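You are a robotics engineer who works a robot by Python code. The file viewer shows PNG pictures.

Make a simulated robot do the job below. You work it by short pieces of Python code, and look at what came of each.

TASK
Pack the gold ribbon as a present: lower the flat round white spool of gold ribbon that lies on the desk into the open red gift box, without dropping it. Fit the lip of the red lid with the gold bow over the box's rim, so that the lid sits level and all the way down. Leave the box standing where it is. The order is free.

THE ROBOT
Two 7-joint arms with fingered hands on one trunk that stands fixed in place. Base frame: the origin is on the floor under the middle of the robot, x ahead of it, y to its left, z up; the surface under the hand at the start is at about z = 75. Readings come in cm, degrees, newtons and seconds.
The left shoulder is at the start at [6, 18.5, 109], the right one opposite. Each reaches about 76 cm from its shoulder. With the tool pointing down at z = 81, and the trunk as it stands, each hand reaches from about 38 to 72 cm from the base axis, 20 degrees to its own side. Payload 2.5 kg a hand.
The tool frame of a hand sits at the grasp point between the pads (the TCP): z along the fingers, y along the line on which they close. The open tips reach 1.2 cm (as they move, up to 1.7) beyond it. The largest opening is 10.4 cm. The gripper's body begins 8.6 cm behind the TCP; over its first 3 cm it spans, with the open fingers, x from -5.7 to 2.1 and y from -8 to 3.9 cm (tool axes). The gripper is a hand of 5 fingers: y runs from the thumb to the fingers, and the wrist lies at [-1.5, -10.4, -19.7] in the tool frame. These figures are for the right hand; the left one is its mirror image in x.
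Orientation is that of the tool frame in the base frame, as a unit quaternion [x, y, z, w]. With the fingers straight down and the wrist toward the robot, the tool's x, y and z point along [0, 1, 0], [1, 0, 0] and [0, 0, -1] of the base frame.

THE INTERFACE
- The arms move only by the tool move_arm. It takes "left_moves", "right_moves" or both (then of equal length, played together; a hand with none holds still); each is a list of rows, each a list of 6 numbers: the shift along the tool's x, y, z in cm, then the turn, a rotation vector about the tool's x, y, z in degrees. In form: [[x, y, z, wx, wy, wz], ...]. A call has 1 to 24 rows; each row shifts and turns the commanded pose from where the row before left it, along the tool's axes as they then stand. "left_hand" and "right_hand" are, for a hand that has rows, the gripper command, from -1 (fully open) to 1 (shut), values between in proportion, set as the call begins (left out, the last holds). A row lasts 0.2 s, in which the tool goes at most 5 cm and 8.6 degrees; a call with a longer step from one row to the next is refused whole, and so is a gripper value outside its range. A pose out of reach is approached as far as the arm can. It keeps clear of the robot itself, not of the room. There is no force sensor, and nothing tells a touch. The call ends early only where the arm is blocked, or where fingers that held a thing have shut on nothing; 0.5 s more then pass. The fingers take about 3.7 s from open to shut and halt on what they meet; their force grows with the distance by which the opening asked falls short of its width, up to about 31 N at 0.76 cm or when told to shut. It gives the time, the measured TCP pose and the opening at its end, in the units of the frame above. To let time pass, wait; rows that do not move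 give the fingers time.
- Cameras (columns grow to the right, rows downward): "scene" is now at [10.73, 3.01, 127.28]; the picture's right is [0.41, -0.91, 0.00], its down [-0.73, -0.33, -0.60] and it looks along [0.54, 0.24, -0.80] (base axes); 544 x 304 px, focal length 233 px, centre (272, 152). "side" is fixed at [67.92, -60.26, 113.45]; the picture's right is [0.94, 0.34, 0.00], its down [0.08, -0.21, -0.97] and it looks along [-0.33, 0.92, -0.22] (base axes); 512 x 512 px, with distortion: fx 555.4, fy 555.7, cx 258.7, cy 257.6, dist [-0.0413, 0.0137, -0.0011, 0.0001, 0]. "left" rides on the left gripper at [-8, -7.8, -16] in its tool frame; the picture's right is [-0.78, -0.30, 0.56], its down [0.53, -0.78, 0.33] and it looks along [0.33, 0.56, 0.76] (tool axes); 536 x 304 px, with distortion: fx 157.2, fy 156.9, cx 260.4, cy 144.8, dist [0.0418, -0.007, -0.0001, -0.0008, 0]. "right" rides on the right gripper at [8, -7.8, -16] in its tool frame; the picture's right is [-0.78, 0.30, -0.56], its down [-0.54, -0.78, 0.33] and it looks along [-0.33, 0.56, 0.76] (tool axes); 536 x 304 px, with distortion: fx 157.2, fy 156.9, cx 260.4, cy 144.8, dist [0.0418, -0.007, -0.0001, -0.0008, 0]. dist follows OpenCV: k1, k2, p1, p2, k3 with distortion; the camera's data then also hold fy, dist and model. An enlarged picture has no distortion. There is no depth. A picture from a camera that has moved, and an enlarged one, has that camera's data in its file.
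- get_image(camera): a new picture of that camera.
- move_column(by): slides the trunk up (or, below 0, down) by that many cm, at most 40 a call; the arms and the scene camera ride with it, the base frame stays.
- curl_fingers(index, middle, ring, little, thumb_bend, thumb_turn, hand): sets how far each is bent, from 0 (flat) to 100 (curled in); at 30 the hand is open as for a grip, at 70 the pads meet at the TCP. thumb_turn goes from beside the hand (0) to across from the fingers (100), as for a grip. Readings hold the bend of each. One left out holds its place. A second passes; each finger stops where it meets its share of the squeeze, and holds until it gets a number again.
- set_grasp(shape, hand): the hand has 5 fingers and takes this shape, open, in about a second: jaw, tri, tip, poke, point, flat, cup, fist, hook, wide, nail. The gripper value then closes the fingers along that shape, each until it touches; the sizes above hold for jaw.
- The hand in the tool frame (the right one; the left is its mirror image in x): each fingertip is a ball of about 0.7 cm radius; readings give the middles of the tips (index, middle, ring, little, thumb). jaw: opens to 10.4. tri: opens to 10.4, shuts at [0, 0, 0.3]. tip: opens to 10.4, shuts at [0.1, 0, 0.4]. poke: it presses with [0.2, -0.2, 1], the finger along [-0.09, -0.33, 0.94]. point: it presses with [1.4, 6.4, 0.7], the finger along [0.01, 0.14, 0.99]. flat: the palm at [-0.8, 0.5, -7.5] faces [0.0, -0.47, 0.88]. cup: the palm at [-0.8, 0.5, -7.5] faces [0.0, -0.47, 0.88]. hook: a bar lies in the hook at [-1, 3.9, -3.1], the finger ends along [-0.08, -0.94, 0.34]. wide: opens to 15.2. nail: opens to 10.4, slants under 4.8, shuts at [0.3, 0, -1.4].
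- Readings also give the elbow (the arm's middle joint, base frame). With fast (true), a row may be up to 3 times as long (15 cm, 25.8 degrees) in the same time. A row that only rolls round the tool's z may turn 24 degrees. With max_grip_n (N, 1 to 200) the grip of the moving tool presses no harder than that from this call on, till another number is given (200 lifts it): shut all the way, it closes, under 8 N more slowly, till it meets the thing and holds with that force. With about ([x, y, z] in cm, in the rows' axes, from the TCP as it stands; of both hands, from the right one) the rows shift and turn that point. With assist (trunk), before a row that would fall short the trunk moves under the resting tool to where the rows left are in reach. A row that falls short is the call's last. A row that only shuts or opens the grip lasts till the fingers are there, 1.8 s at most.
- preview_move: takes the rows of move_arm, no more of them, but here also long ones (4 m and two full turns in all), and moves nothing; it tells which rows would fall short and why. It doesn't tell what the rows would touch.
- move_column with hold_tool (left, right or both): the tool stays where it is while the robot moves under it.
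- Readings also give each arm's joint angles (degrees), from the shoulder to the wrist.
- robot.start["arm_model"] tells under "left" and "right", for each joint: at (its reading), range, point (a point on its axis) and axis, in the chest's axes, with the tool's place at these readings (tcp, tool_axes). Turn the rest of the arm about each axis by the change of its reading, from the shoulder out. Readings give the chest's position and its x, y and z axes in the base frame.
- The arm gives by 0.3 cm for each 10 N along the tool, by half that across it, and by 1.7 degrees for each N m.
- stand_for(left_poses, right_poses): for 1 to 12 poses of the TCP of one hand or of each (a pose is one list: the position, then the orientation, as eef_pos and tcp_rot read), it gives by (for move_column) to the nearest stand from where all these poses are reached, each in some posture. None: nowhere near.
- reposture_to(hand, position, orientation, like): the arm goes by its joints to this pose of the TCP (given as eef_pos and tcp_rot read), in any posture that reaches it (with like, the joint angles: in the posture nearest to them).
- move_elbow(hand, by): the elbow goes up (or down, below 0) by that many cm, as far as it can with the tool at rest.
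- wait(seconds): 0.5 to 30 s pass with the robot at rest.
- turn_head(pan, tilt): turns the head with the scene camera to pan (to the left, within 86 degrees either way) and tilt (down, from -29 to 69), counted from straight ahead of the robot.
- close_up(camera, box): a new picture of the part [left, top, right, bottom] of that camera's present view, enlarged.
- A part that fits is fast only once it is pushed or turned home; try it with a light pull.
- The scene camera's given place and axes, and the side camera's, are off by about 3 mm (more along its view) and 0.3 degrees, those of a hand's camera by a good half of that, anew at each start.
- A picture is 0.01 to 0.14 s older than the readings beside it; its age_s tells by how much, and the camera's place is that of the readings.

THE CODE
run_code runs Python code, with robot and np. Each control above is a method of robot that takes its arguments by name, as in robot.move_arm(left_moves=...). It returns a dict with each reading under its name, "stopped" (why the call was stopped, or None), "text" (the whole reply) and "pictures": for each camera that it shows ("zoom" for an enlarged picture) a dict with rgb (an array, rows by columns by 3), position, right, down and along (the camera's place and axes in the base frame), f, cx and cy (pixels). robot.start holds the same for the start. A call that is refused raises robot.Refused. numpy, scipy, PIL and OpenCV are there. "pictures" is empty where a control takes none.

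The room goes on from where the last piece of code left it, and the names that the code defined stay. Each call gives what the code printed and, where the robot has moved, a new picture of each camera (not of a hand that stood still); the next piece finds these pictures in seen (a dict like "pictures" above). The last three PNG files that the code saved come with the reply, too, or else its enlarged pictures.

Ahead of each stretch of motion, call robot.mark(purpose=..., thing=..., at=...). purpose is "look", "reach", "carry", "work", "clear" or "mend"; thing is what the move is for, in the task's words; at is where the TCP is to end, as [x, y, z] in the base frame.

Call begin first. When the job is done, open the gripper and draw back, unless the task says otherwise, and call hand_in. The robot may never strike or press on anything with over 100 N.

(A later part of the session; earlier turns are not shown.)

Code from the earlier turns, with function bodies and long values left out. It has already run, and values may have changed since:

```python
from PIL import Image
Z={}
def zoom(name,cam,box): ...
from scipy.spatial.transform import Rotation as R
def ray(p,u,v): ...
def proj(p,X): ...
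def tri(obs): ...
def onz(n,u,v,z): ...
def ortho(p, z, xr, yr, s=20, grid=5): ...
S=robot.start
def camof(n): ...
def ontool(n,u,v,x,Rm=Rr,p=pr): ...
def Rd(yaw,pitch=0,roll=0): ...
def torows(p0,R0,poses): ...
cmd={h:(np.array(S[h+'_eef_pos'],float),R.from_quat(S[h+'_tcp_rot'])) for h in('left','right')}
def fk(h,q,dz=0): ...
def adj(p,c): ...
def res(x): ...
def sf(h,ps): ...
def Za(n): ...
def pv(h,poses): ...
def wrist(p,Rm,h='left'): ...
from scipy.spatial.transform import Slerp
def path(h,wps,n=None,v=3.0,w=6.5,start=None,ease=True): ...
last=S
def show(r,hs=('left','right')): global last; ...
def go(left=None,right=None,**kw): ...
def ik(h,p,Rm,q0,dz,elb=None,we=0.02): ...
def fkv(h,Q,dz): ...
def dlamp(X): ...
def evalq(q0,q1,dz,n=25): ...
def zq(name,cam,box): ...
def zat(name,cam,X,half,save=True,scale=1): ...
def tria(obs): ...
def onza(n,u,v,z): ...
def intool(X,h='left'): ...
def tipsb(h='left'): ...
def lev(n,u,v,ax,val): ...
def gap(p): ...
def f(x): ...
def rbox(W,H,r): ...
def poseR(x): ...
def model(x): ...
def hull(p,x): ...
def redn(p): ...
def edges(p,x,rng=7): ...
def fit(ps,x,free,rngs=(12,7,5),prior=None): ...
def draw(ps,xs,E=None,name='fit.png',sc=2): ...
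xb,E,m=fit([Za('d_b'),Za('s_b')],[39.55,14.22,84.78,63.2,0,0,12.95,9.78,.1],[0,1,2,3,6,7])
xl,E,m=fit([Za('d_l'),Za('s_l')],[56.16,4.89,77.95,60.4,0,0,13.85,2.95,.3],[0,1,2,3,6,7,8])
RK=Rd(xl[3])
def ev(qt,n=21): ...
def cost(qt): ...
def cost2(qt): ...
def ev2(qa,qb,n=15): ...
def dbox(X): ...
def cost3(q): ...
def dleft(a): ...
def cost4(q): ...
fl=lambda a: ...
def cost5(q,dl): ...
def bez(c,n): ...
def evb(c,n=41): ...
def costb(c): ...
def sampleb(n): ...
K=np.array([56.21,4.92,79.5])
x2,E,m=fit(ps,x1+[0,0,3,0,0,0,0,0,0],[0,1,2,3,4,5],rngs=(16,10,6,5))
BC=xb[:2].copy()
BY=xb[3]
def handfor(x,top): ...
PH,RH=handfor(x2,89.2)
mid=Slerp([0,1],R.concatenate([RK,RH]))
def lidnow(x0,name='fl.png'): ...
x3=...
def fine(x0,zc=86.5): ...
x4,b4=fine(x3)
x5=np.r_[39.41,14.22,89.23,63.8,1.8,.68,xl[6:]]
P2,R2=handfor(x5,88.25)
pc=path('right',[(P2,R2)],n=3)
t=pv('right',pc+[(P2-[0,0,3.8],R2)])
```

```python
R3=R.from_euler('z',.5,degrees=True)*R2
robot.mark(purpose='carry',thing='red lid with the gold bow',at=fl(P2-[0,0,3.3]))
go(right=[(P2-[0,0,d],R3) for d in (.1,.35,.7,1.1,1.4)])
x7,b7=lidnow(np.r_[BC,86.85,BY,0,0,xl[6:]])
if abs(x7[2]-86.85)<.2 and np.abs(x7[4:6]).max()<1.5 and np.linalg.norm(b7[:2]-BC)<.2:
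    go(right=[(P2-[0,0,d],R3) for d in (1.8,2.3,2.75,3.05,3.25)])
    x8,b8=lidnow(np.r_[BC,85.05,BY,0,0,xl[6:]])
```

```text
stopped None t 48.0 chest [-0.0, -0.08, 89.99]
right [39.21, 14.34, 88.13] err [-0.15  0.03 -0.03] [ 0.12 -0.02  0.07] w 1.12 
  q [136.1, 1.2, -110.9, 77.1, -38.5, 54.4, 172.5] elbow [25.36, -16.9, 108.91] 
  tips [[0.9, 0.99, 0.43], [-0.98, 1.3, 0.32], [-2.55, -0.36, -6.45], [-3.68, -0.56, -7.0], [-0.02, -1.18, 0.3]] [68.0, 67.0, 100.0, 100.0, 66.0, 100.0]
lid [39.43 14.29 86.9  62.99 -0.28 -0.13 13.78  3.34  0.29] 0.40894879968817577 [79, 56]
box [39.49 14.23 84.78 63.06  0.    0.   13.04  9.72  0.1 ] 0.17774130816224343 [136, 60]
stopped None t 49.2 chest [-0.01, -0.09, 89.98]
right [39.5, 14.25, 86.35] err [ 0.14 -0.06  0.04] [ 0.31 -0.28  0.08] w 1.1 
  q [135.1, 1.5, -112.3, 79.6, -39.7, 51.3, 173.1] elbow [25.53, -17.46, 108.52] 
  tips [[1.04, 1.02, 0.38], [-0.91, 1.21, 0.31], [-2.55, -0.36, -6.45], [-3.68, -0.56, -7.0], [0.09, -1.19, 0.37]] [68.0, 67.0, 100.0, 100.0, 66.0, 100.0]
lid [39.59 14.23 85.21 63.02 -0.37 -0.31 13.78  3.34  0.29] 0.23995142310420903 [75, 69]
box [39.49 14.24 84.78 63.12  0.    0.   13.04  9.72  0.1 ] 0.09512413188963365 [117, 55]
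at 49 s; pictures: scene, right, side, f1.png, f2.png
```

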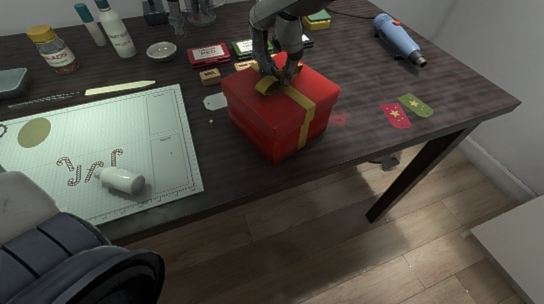

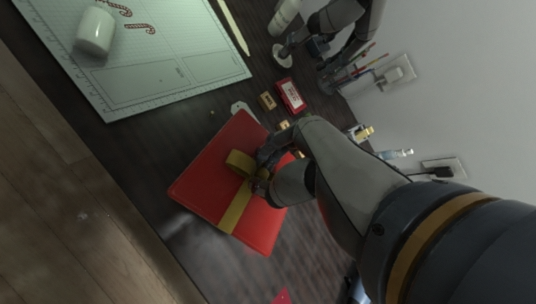

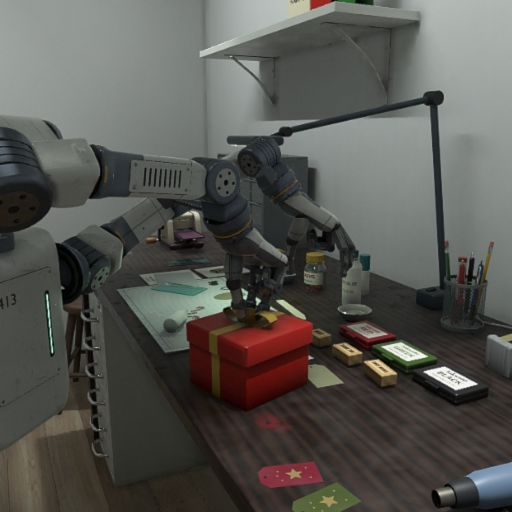

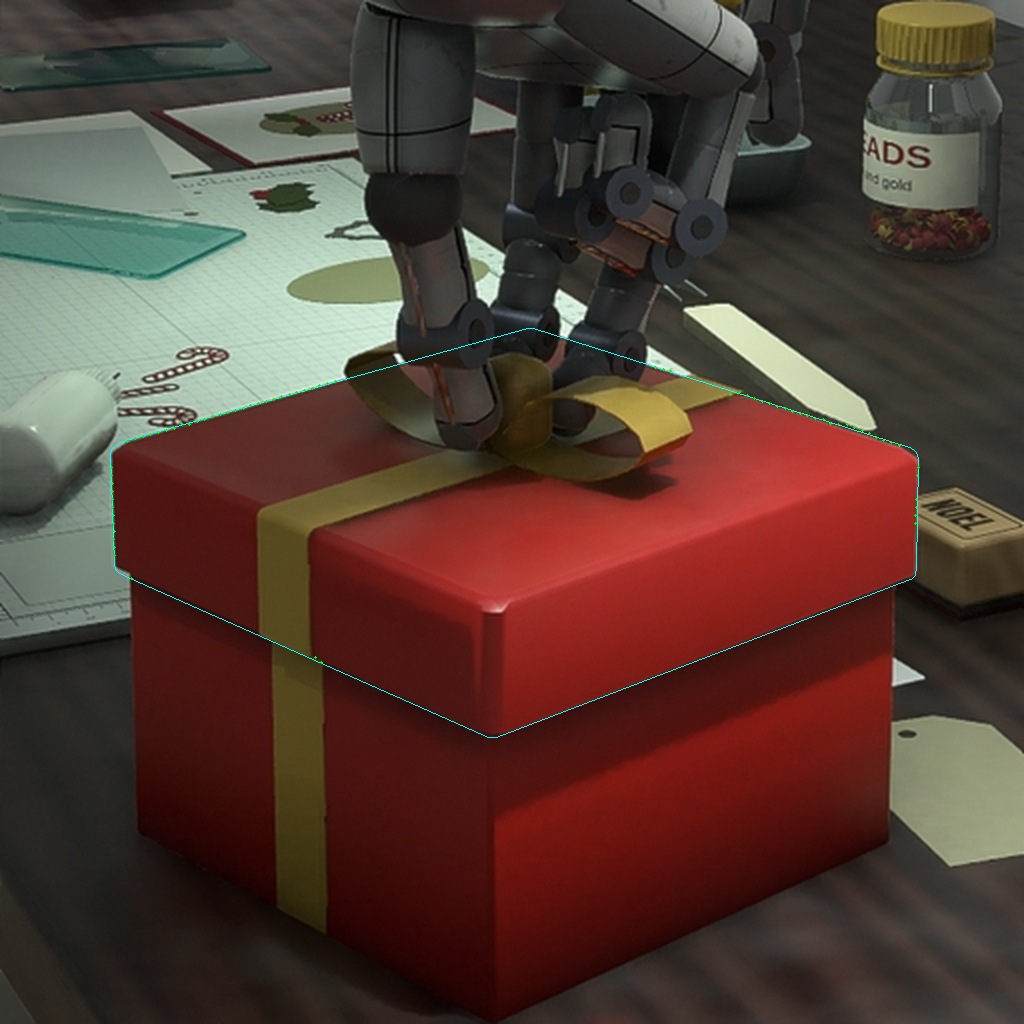

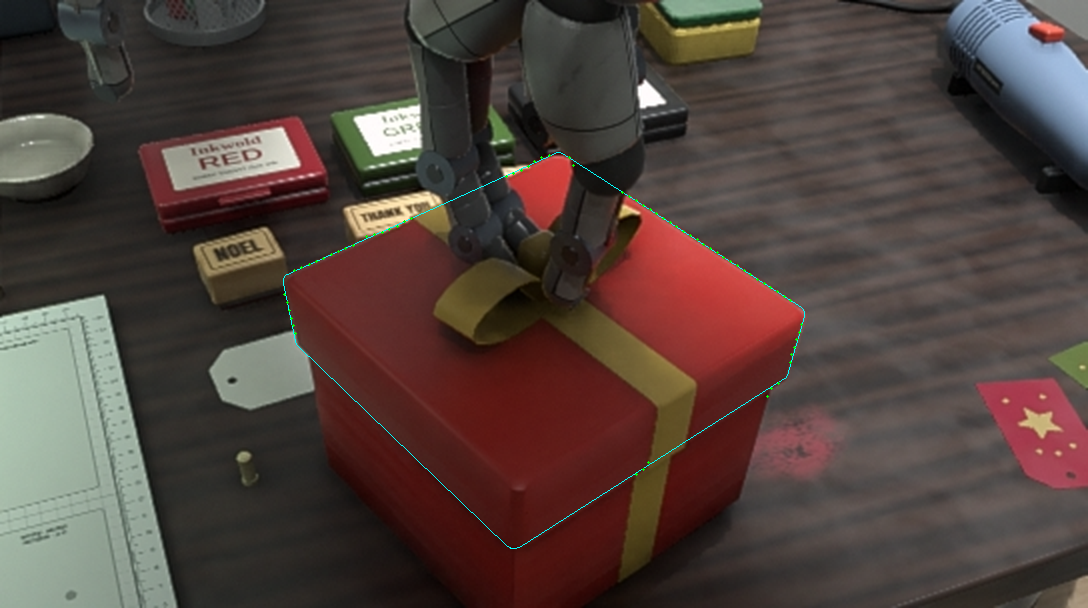

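```python
robot.mark(purpose='work',thing='red lid with the gold bow',at=fl(P2-[0,0,3.7]))
go(right=[(P2-[e,0,d],R3) for e,d in ((.04,3.45),(.08,3.62),(.1,3.7))])
x9,b9=lidnow(x8)
```

```text
stopped None t 50.1 chest [-0.16, -0.02, 89.84]
right [39.32, 14.25, 86.23] err [ 0.06 -0.06  0.37] [ 0.27 -0.51  0.09] w 1.11 
  q [136.2, 1.2, -113.8, 80.3, -37.8, 50.0, 172.2] elbow [25.32, -17.16, 109.14] 
  tips [[1.03, 0.83, 0.29], [-0.91, 1.21, 0.31], [-2.55, -0.36, -6.45], [-3.68, -0.56, -7.0], [0.14, -1.24, 0.21]] [69.0, 67.0, 100.0, 100.0, 66.0, 100.0]
lid [39.53 14.26 85.06 63.14 -0.3  -0.21 13.78  3.34  0.29] 0.20179753100445907 [73, 64]
box [39.47 14.26 84.78 63.09  0.    0.   13.04  9.72  0.1 ] 0.1099085064907932 [116, 56]
at 50 s; pictures: scene, side, f1.png, f2.png
```

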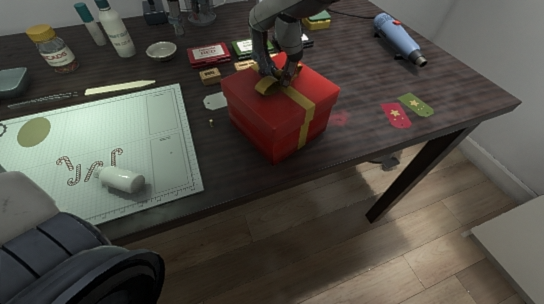

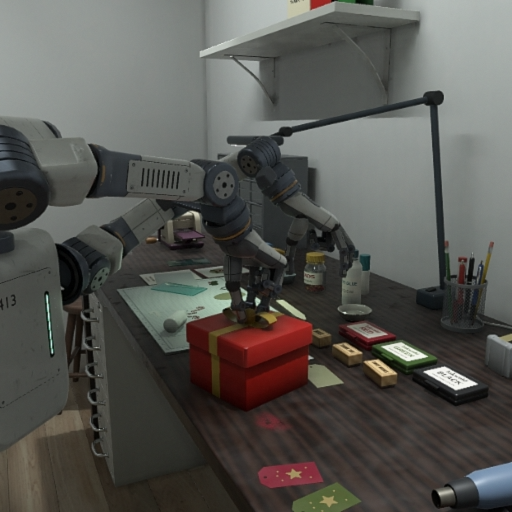

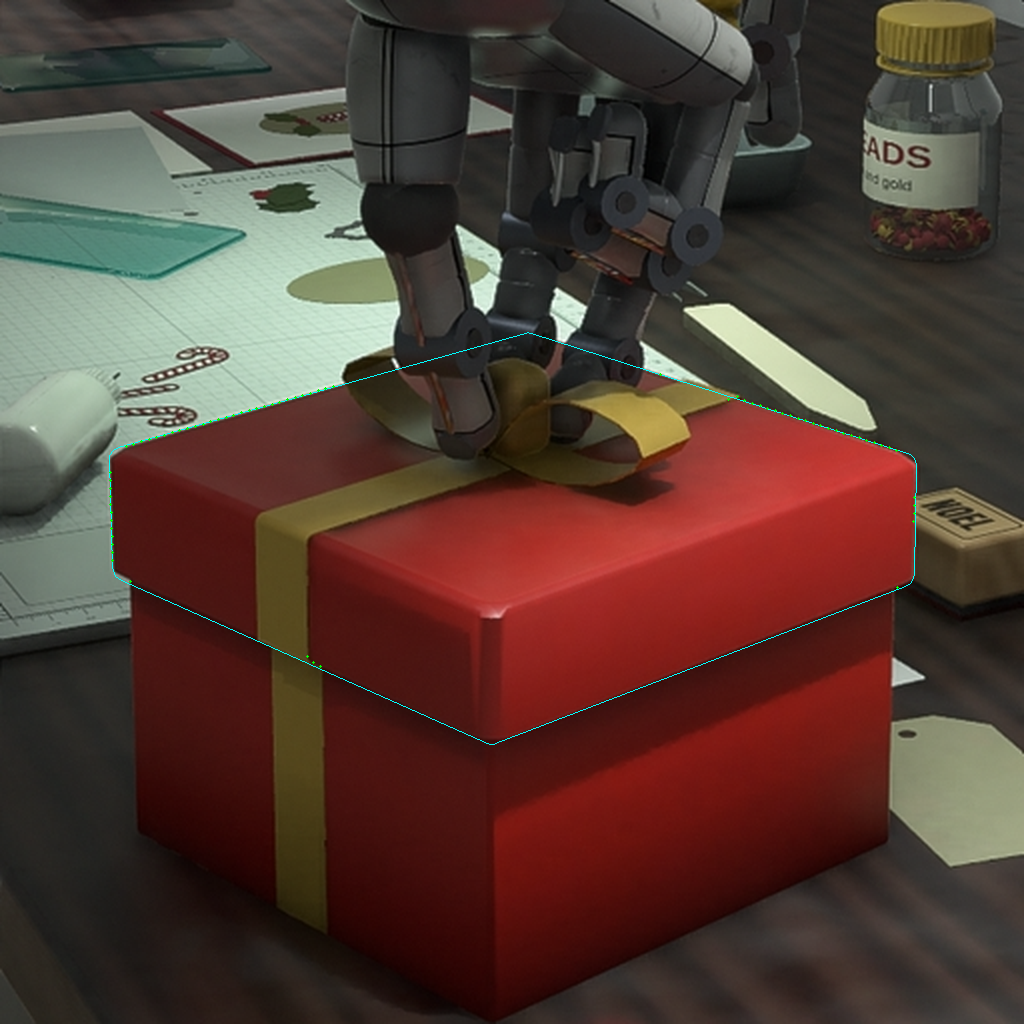

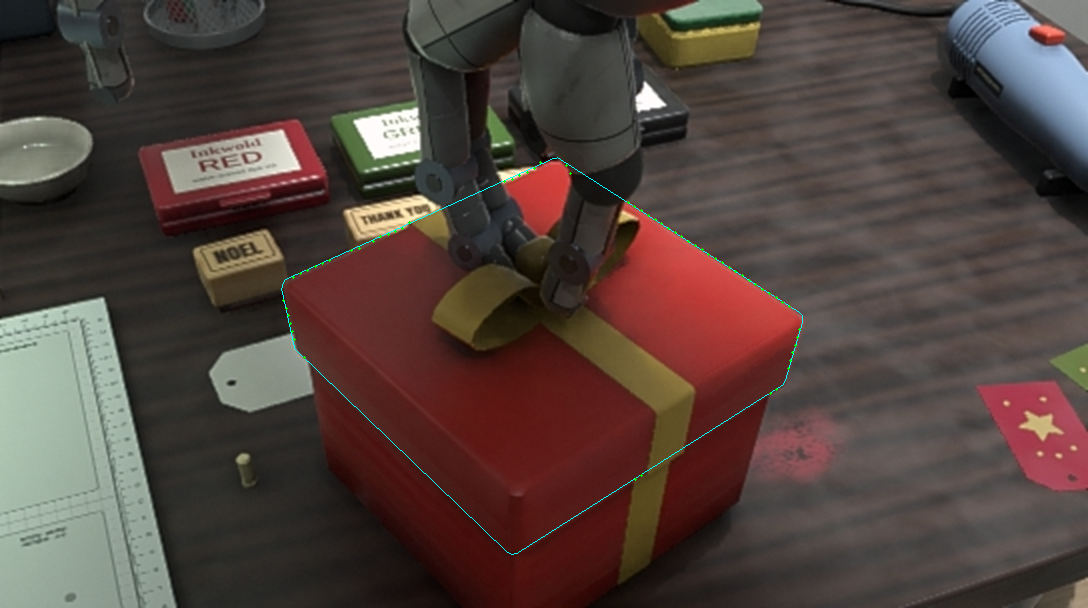

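```python
PE=np.array([46.5,4.5,95.])
robot.mark(purpose='clear',thing='red lid with the gold bow',at=fl(PE))
P0=P2-[.08,0,3.35]
go(right=[(P0,R3)],right_hand=1-2*4.5/10.4)
if last['right_width']<2.6: go(right=[(P0,R3)],right_hand=1-2*4.5/10.4)
pc=path('right',[(P0+[0,0,3.2],R3),(P0+[1.2,-1.6,6],R3),(PE,Rd(72))],v=2.2)
t=pv('right',pc);print(len(pc),t)
if t.startswith('every') and last['right_width']>2.6:
    go(right=pc,right_hand=-1)
    x10,b10=lidnow(x9)
    p=robot.get_image(camera='side')['pictures']['side']
    Image.fromarray(np.hstack([S['pictures']['side']['rgb'],p['rgb']])).resize((1536,768),Image.LANCZOS).save('cmp.png')
```

```text
stopped None t 50.7 chest [-0.13, -0.01, 89.83]
right [39.27, 14.26, 86.27] err [-0.01 -0.05  0.06] [0.02 0.12 0.18] w 1.53 
  q [136.0, 0.9, -113.6, 79.4, -37.4, 51.0, 171.9] elbow [25.35, -17.1, 108.89] 
  tips [[0.98, 1.2, 0.37], [-0.92, 1.5, 0.36], [-2.55, -0.36, -6.45], [-3.68, -0.56, -7.0], [-0.04, -1.56, 0.28]] [66.0, 65.0, 100.0, 100.0, 64.0, 100.0]
stopped None t 51.7 chest [-0.14, -0.01, 89.84]
right [39.2, 14.39, 86.41] err [-0.08  0.08  0.2 ] [0.47 0.04 0.07] w 4.94 
  q [136.0, 1.1, -113.5, 79.5, -37.3, 50.7, 171.9] elbow [25.3, -17.4, 108.65] 
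  tips [[0.76, 3.66, 0.32], [-0.91, 3.0, 0.35], [-2.47, -0.66, -5.65], [-3.61, -0.82, -6.2], [0.03, -3.04, 0.28]] [48.0, 53.0, 96.0, 97.0, 52.0, 100.0]
11 every row is in reach
stopped None t 54.3 chest [-0.13, -0.01, 89.84]
right [46.53, 4.45, 94.89] err [ 0.03 -0.05 -0.11] [ 0.11 -0.02 -0.19] w 9.6 
  q [132.3, 13.4, -109.1, 61.8, -34.0, 69.7, 153.0] elbow [26.29, -22.69, 107.22] 
  tips [[0.89, 5.88, 0.26], [-0.93, 5.95, 0.39], [-2.46, -0.72, -5.62], [-3.61, -0.82, -6.2], [-0.01, -6.06, 0.05]] [30.0, 30.0, 95.0, 96.0, 34.0, 97.0]
lid [39.5  14.47 85.19 62.62 -0.27 -0.35 13.78  3.34  0.29] 0.34595770713622187 [76, 81]
box [39.48 14.29 84.78 63.    0.    0.   13.04  9.72  0.1 ] 0.10762696991071152 [100, 53]
at 58 s; pictures: scene, right, side, f1.png, f2.png, cmp.png
```

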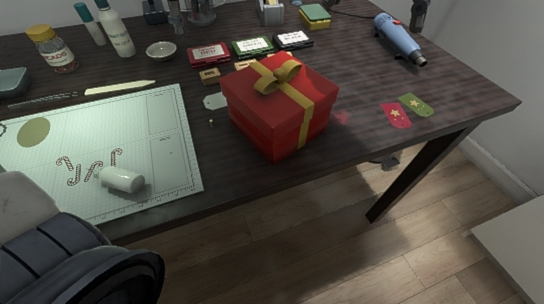

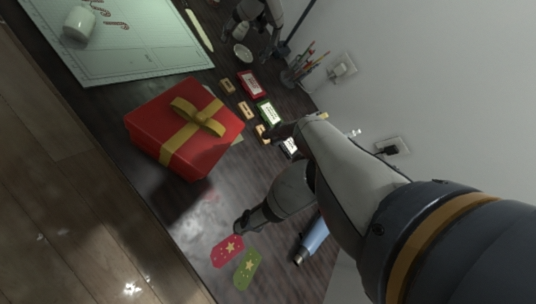

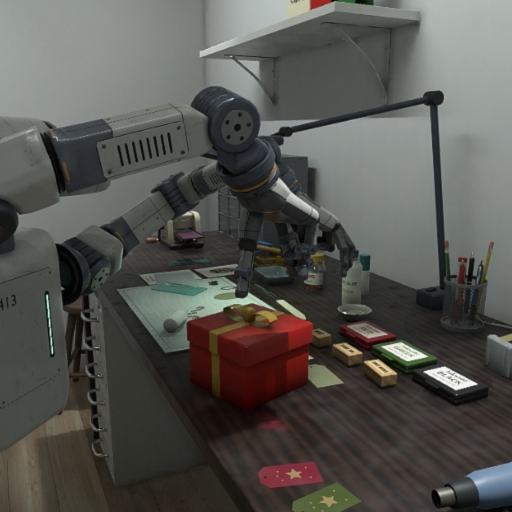

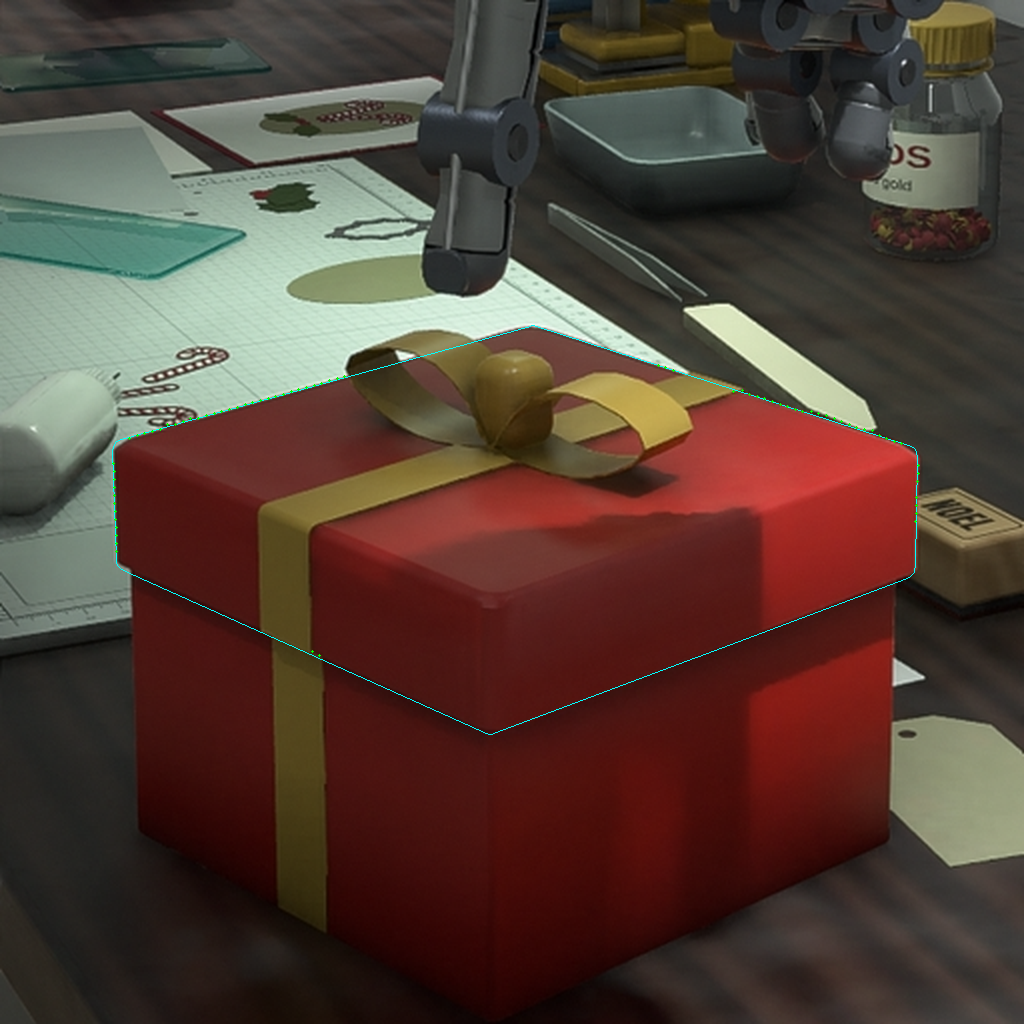

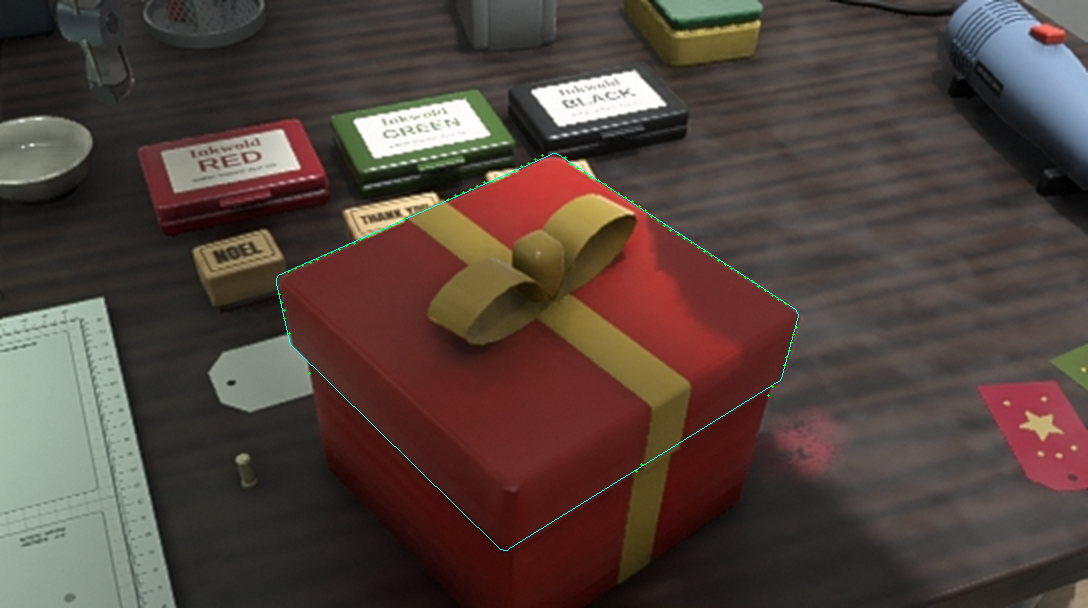

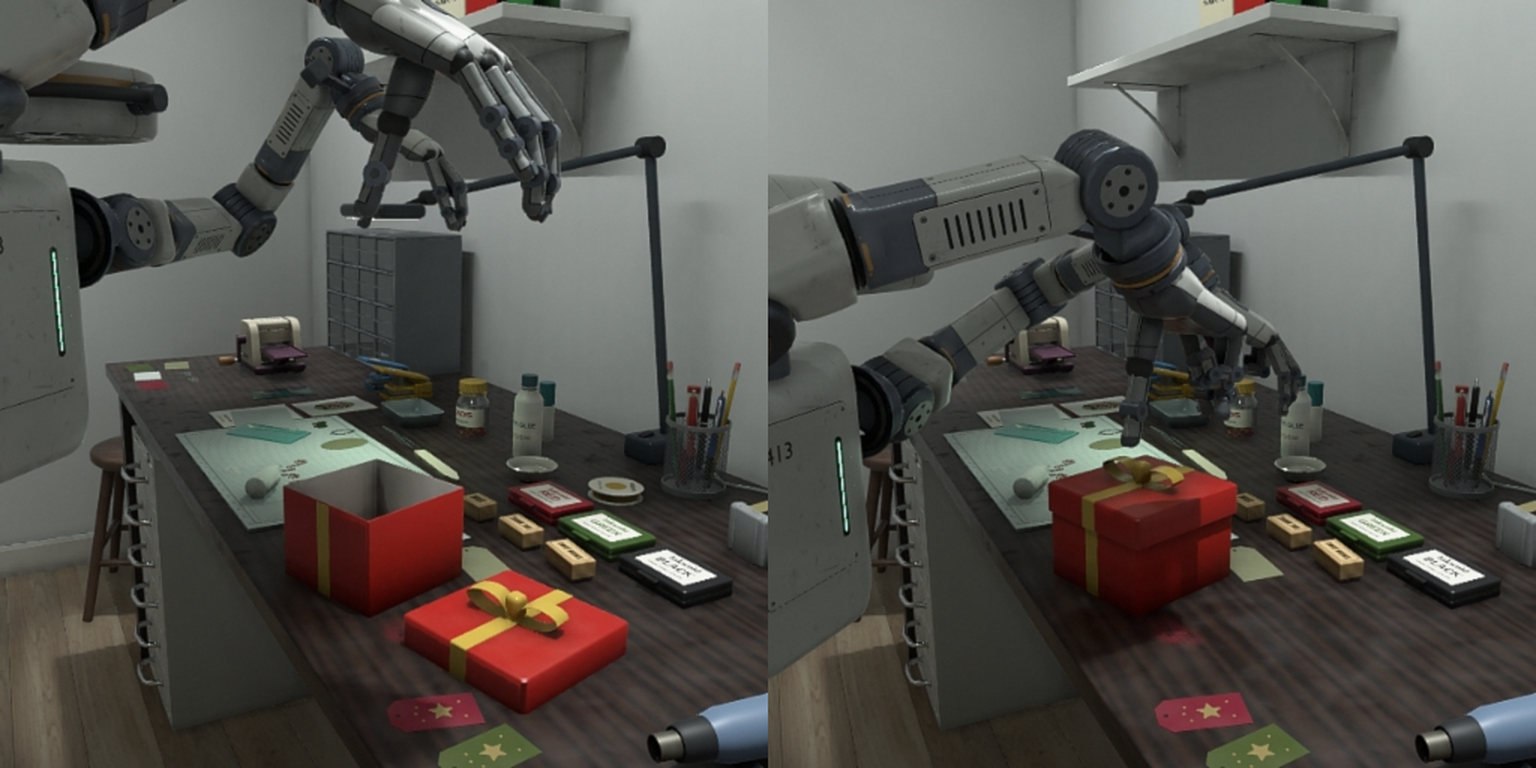

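Request:
hand_in()

```text
Handed in.
```

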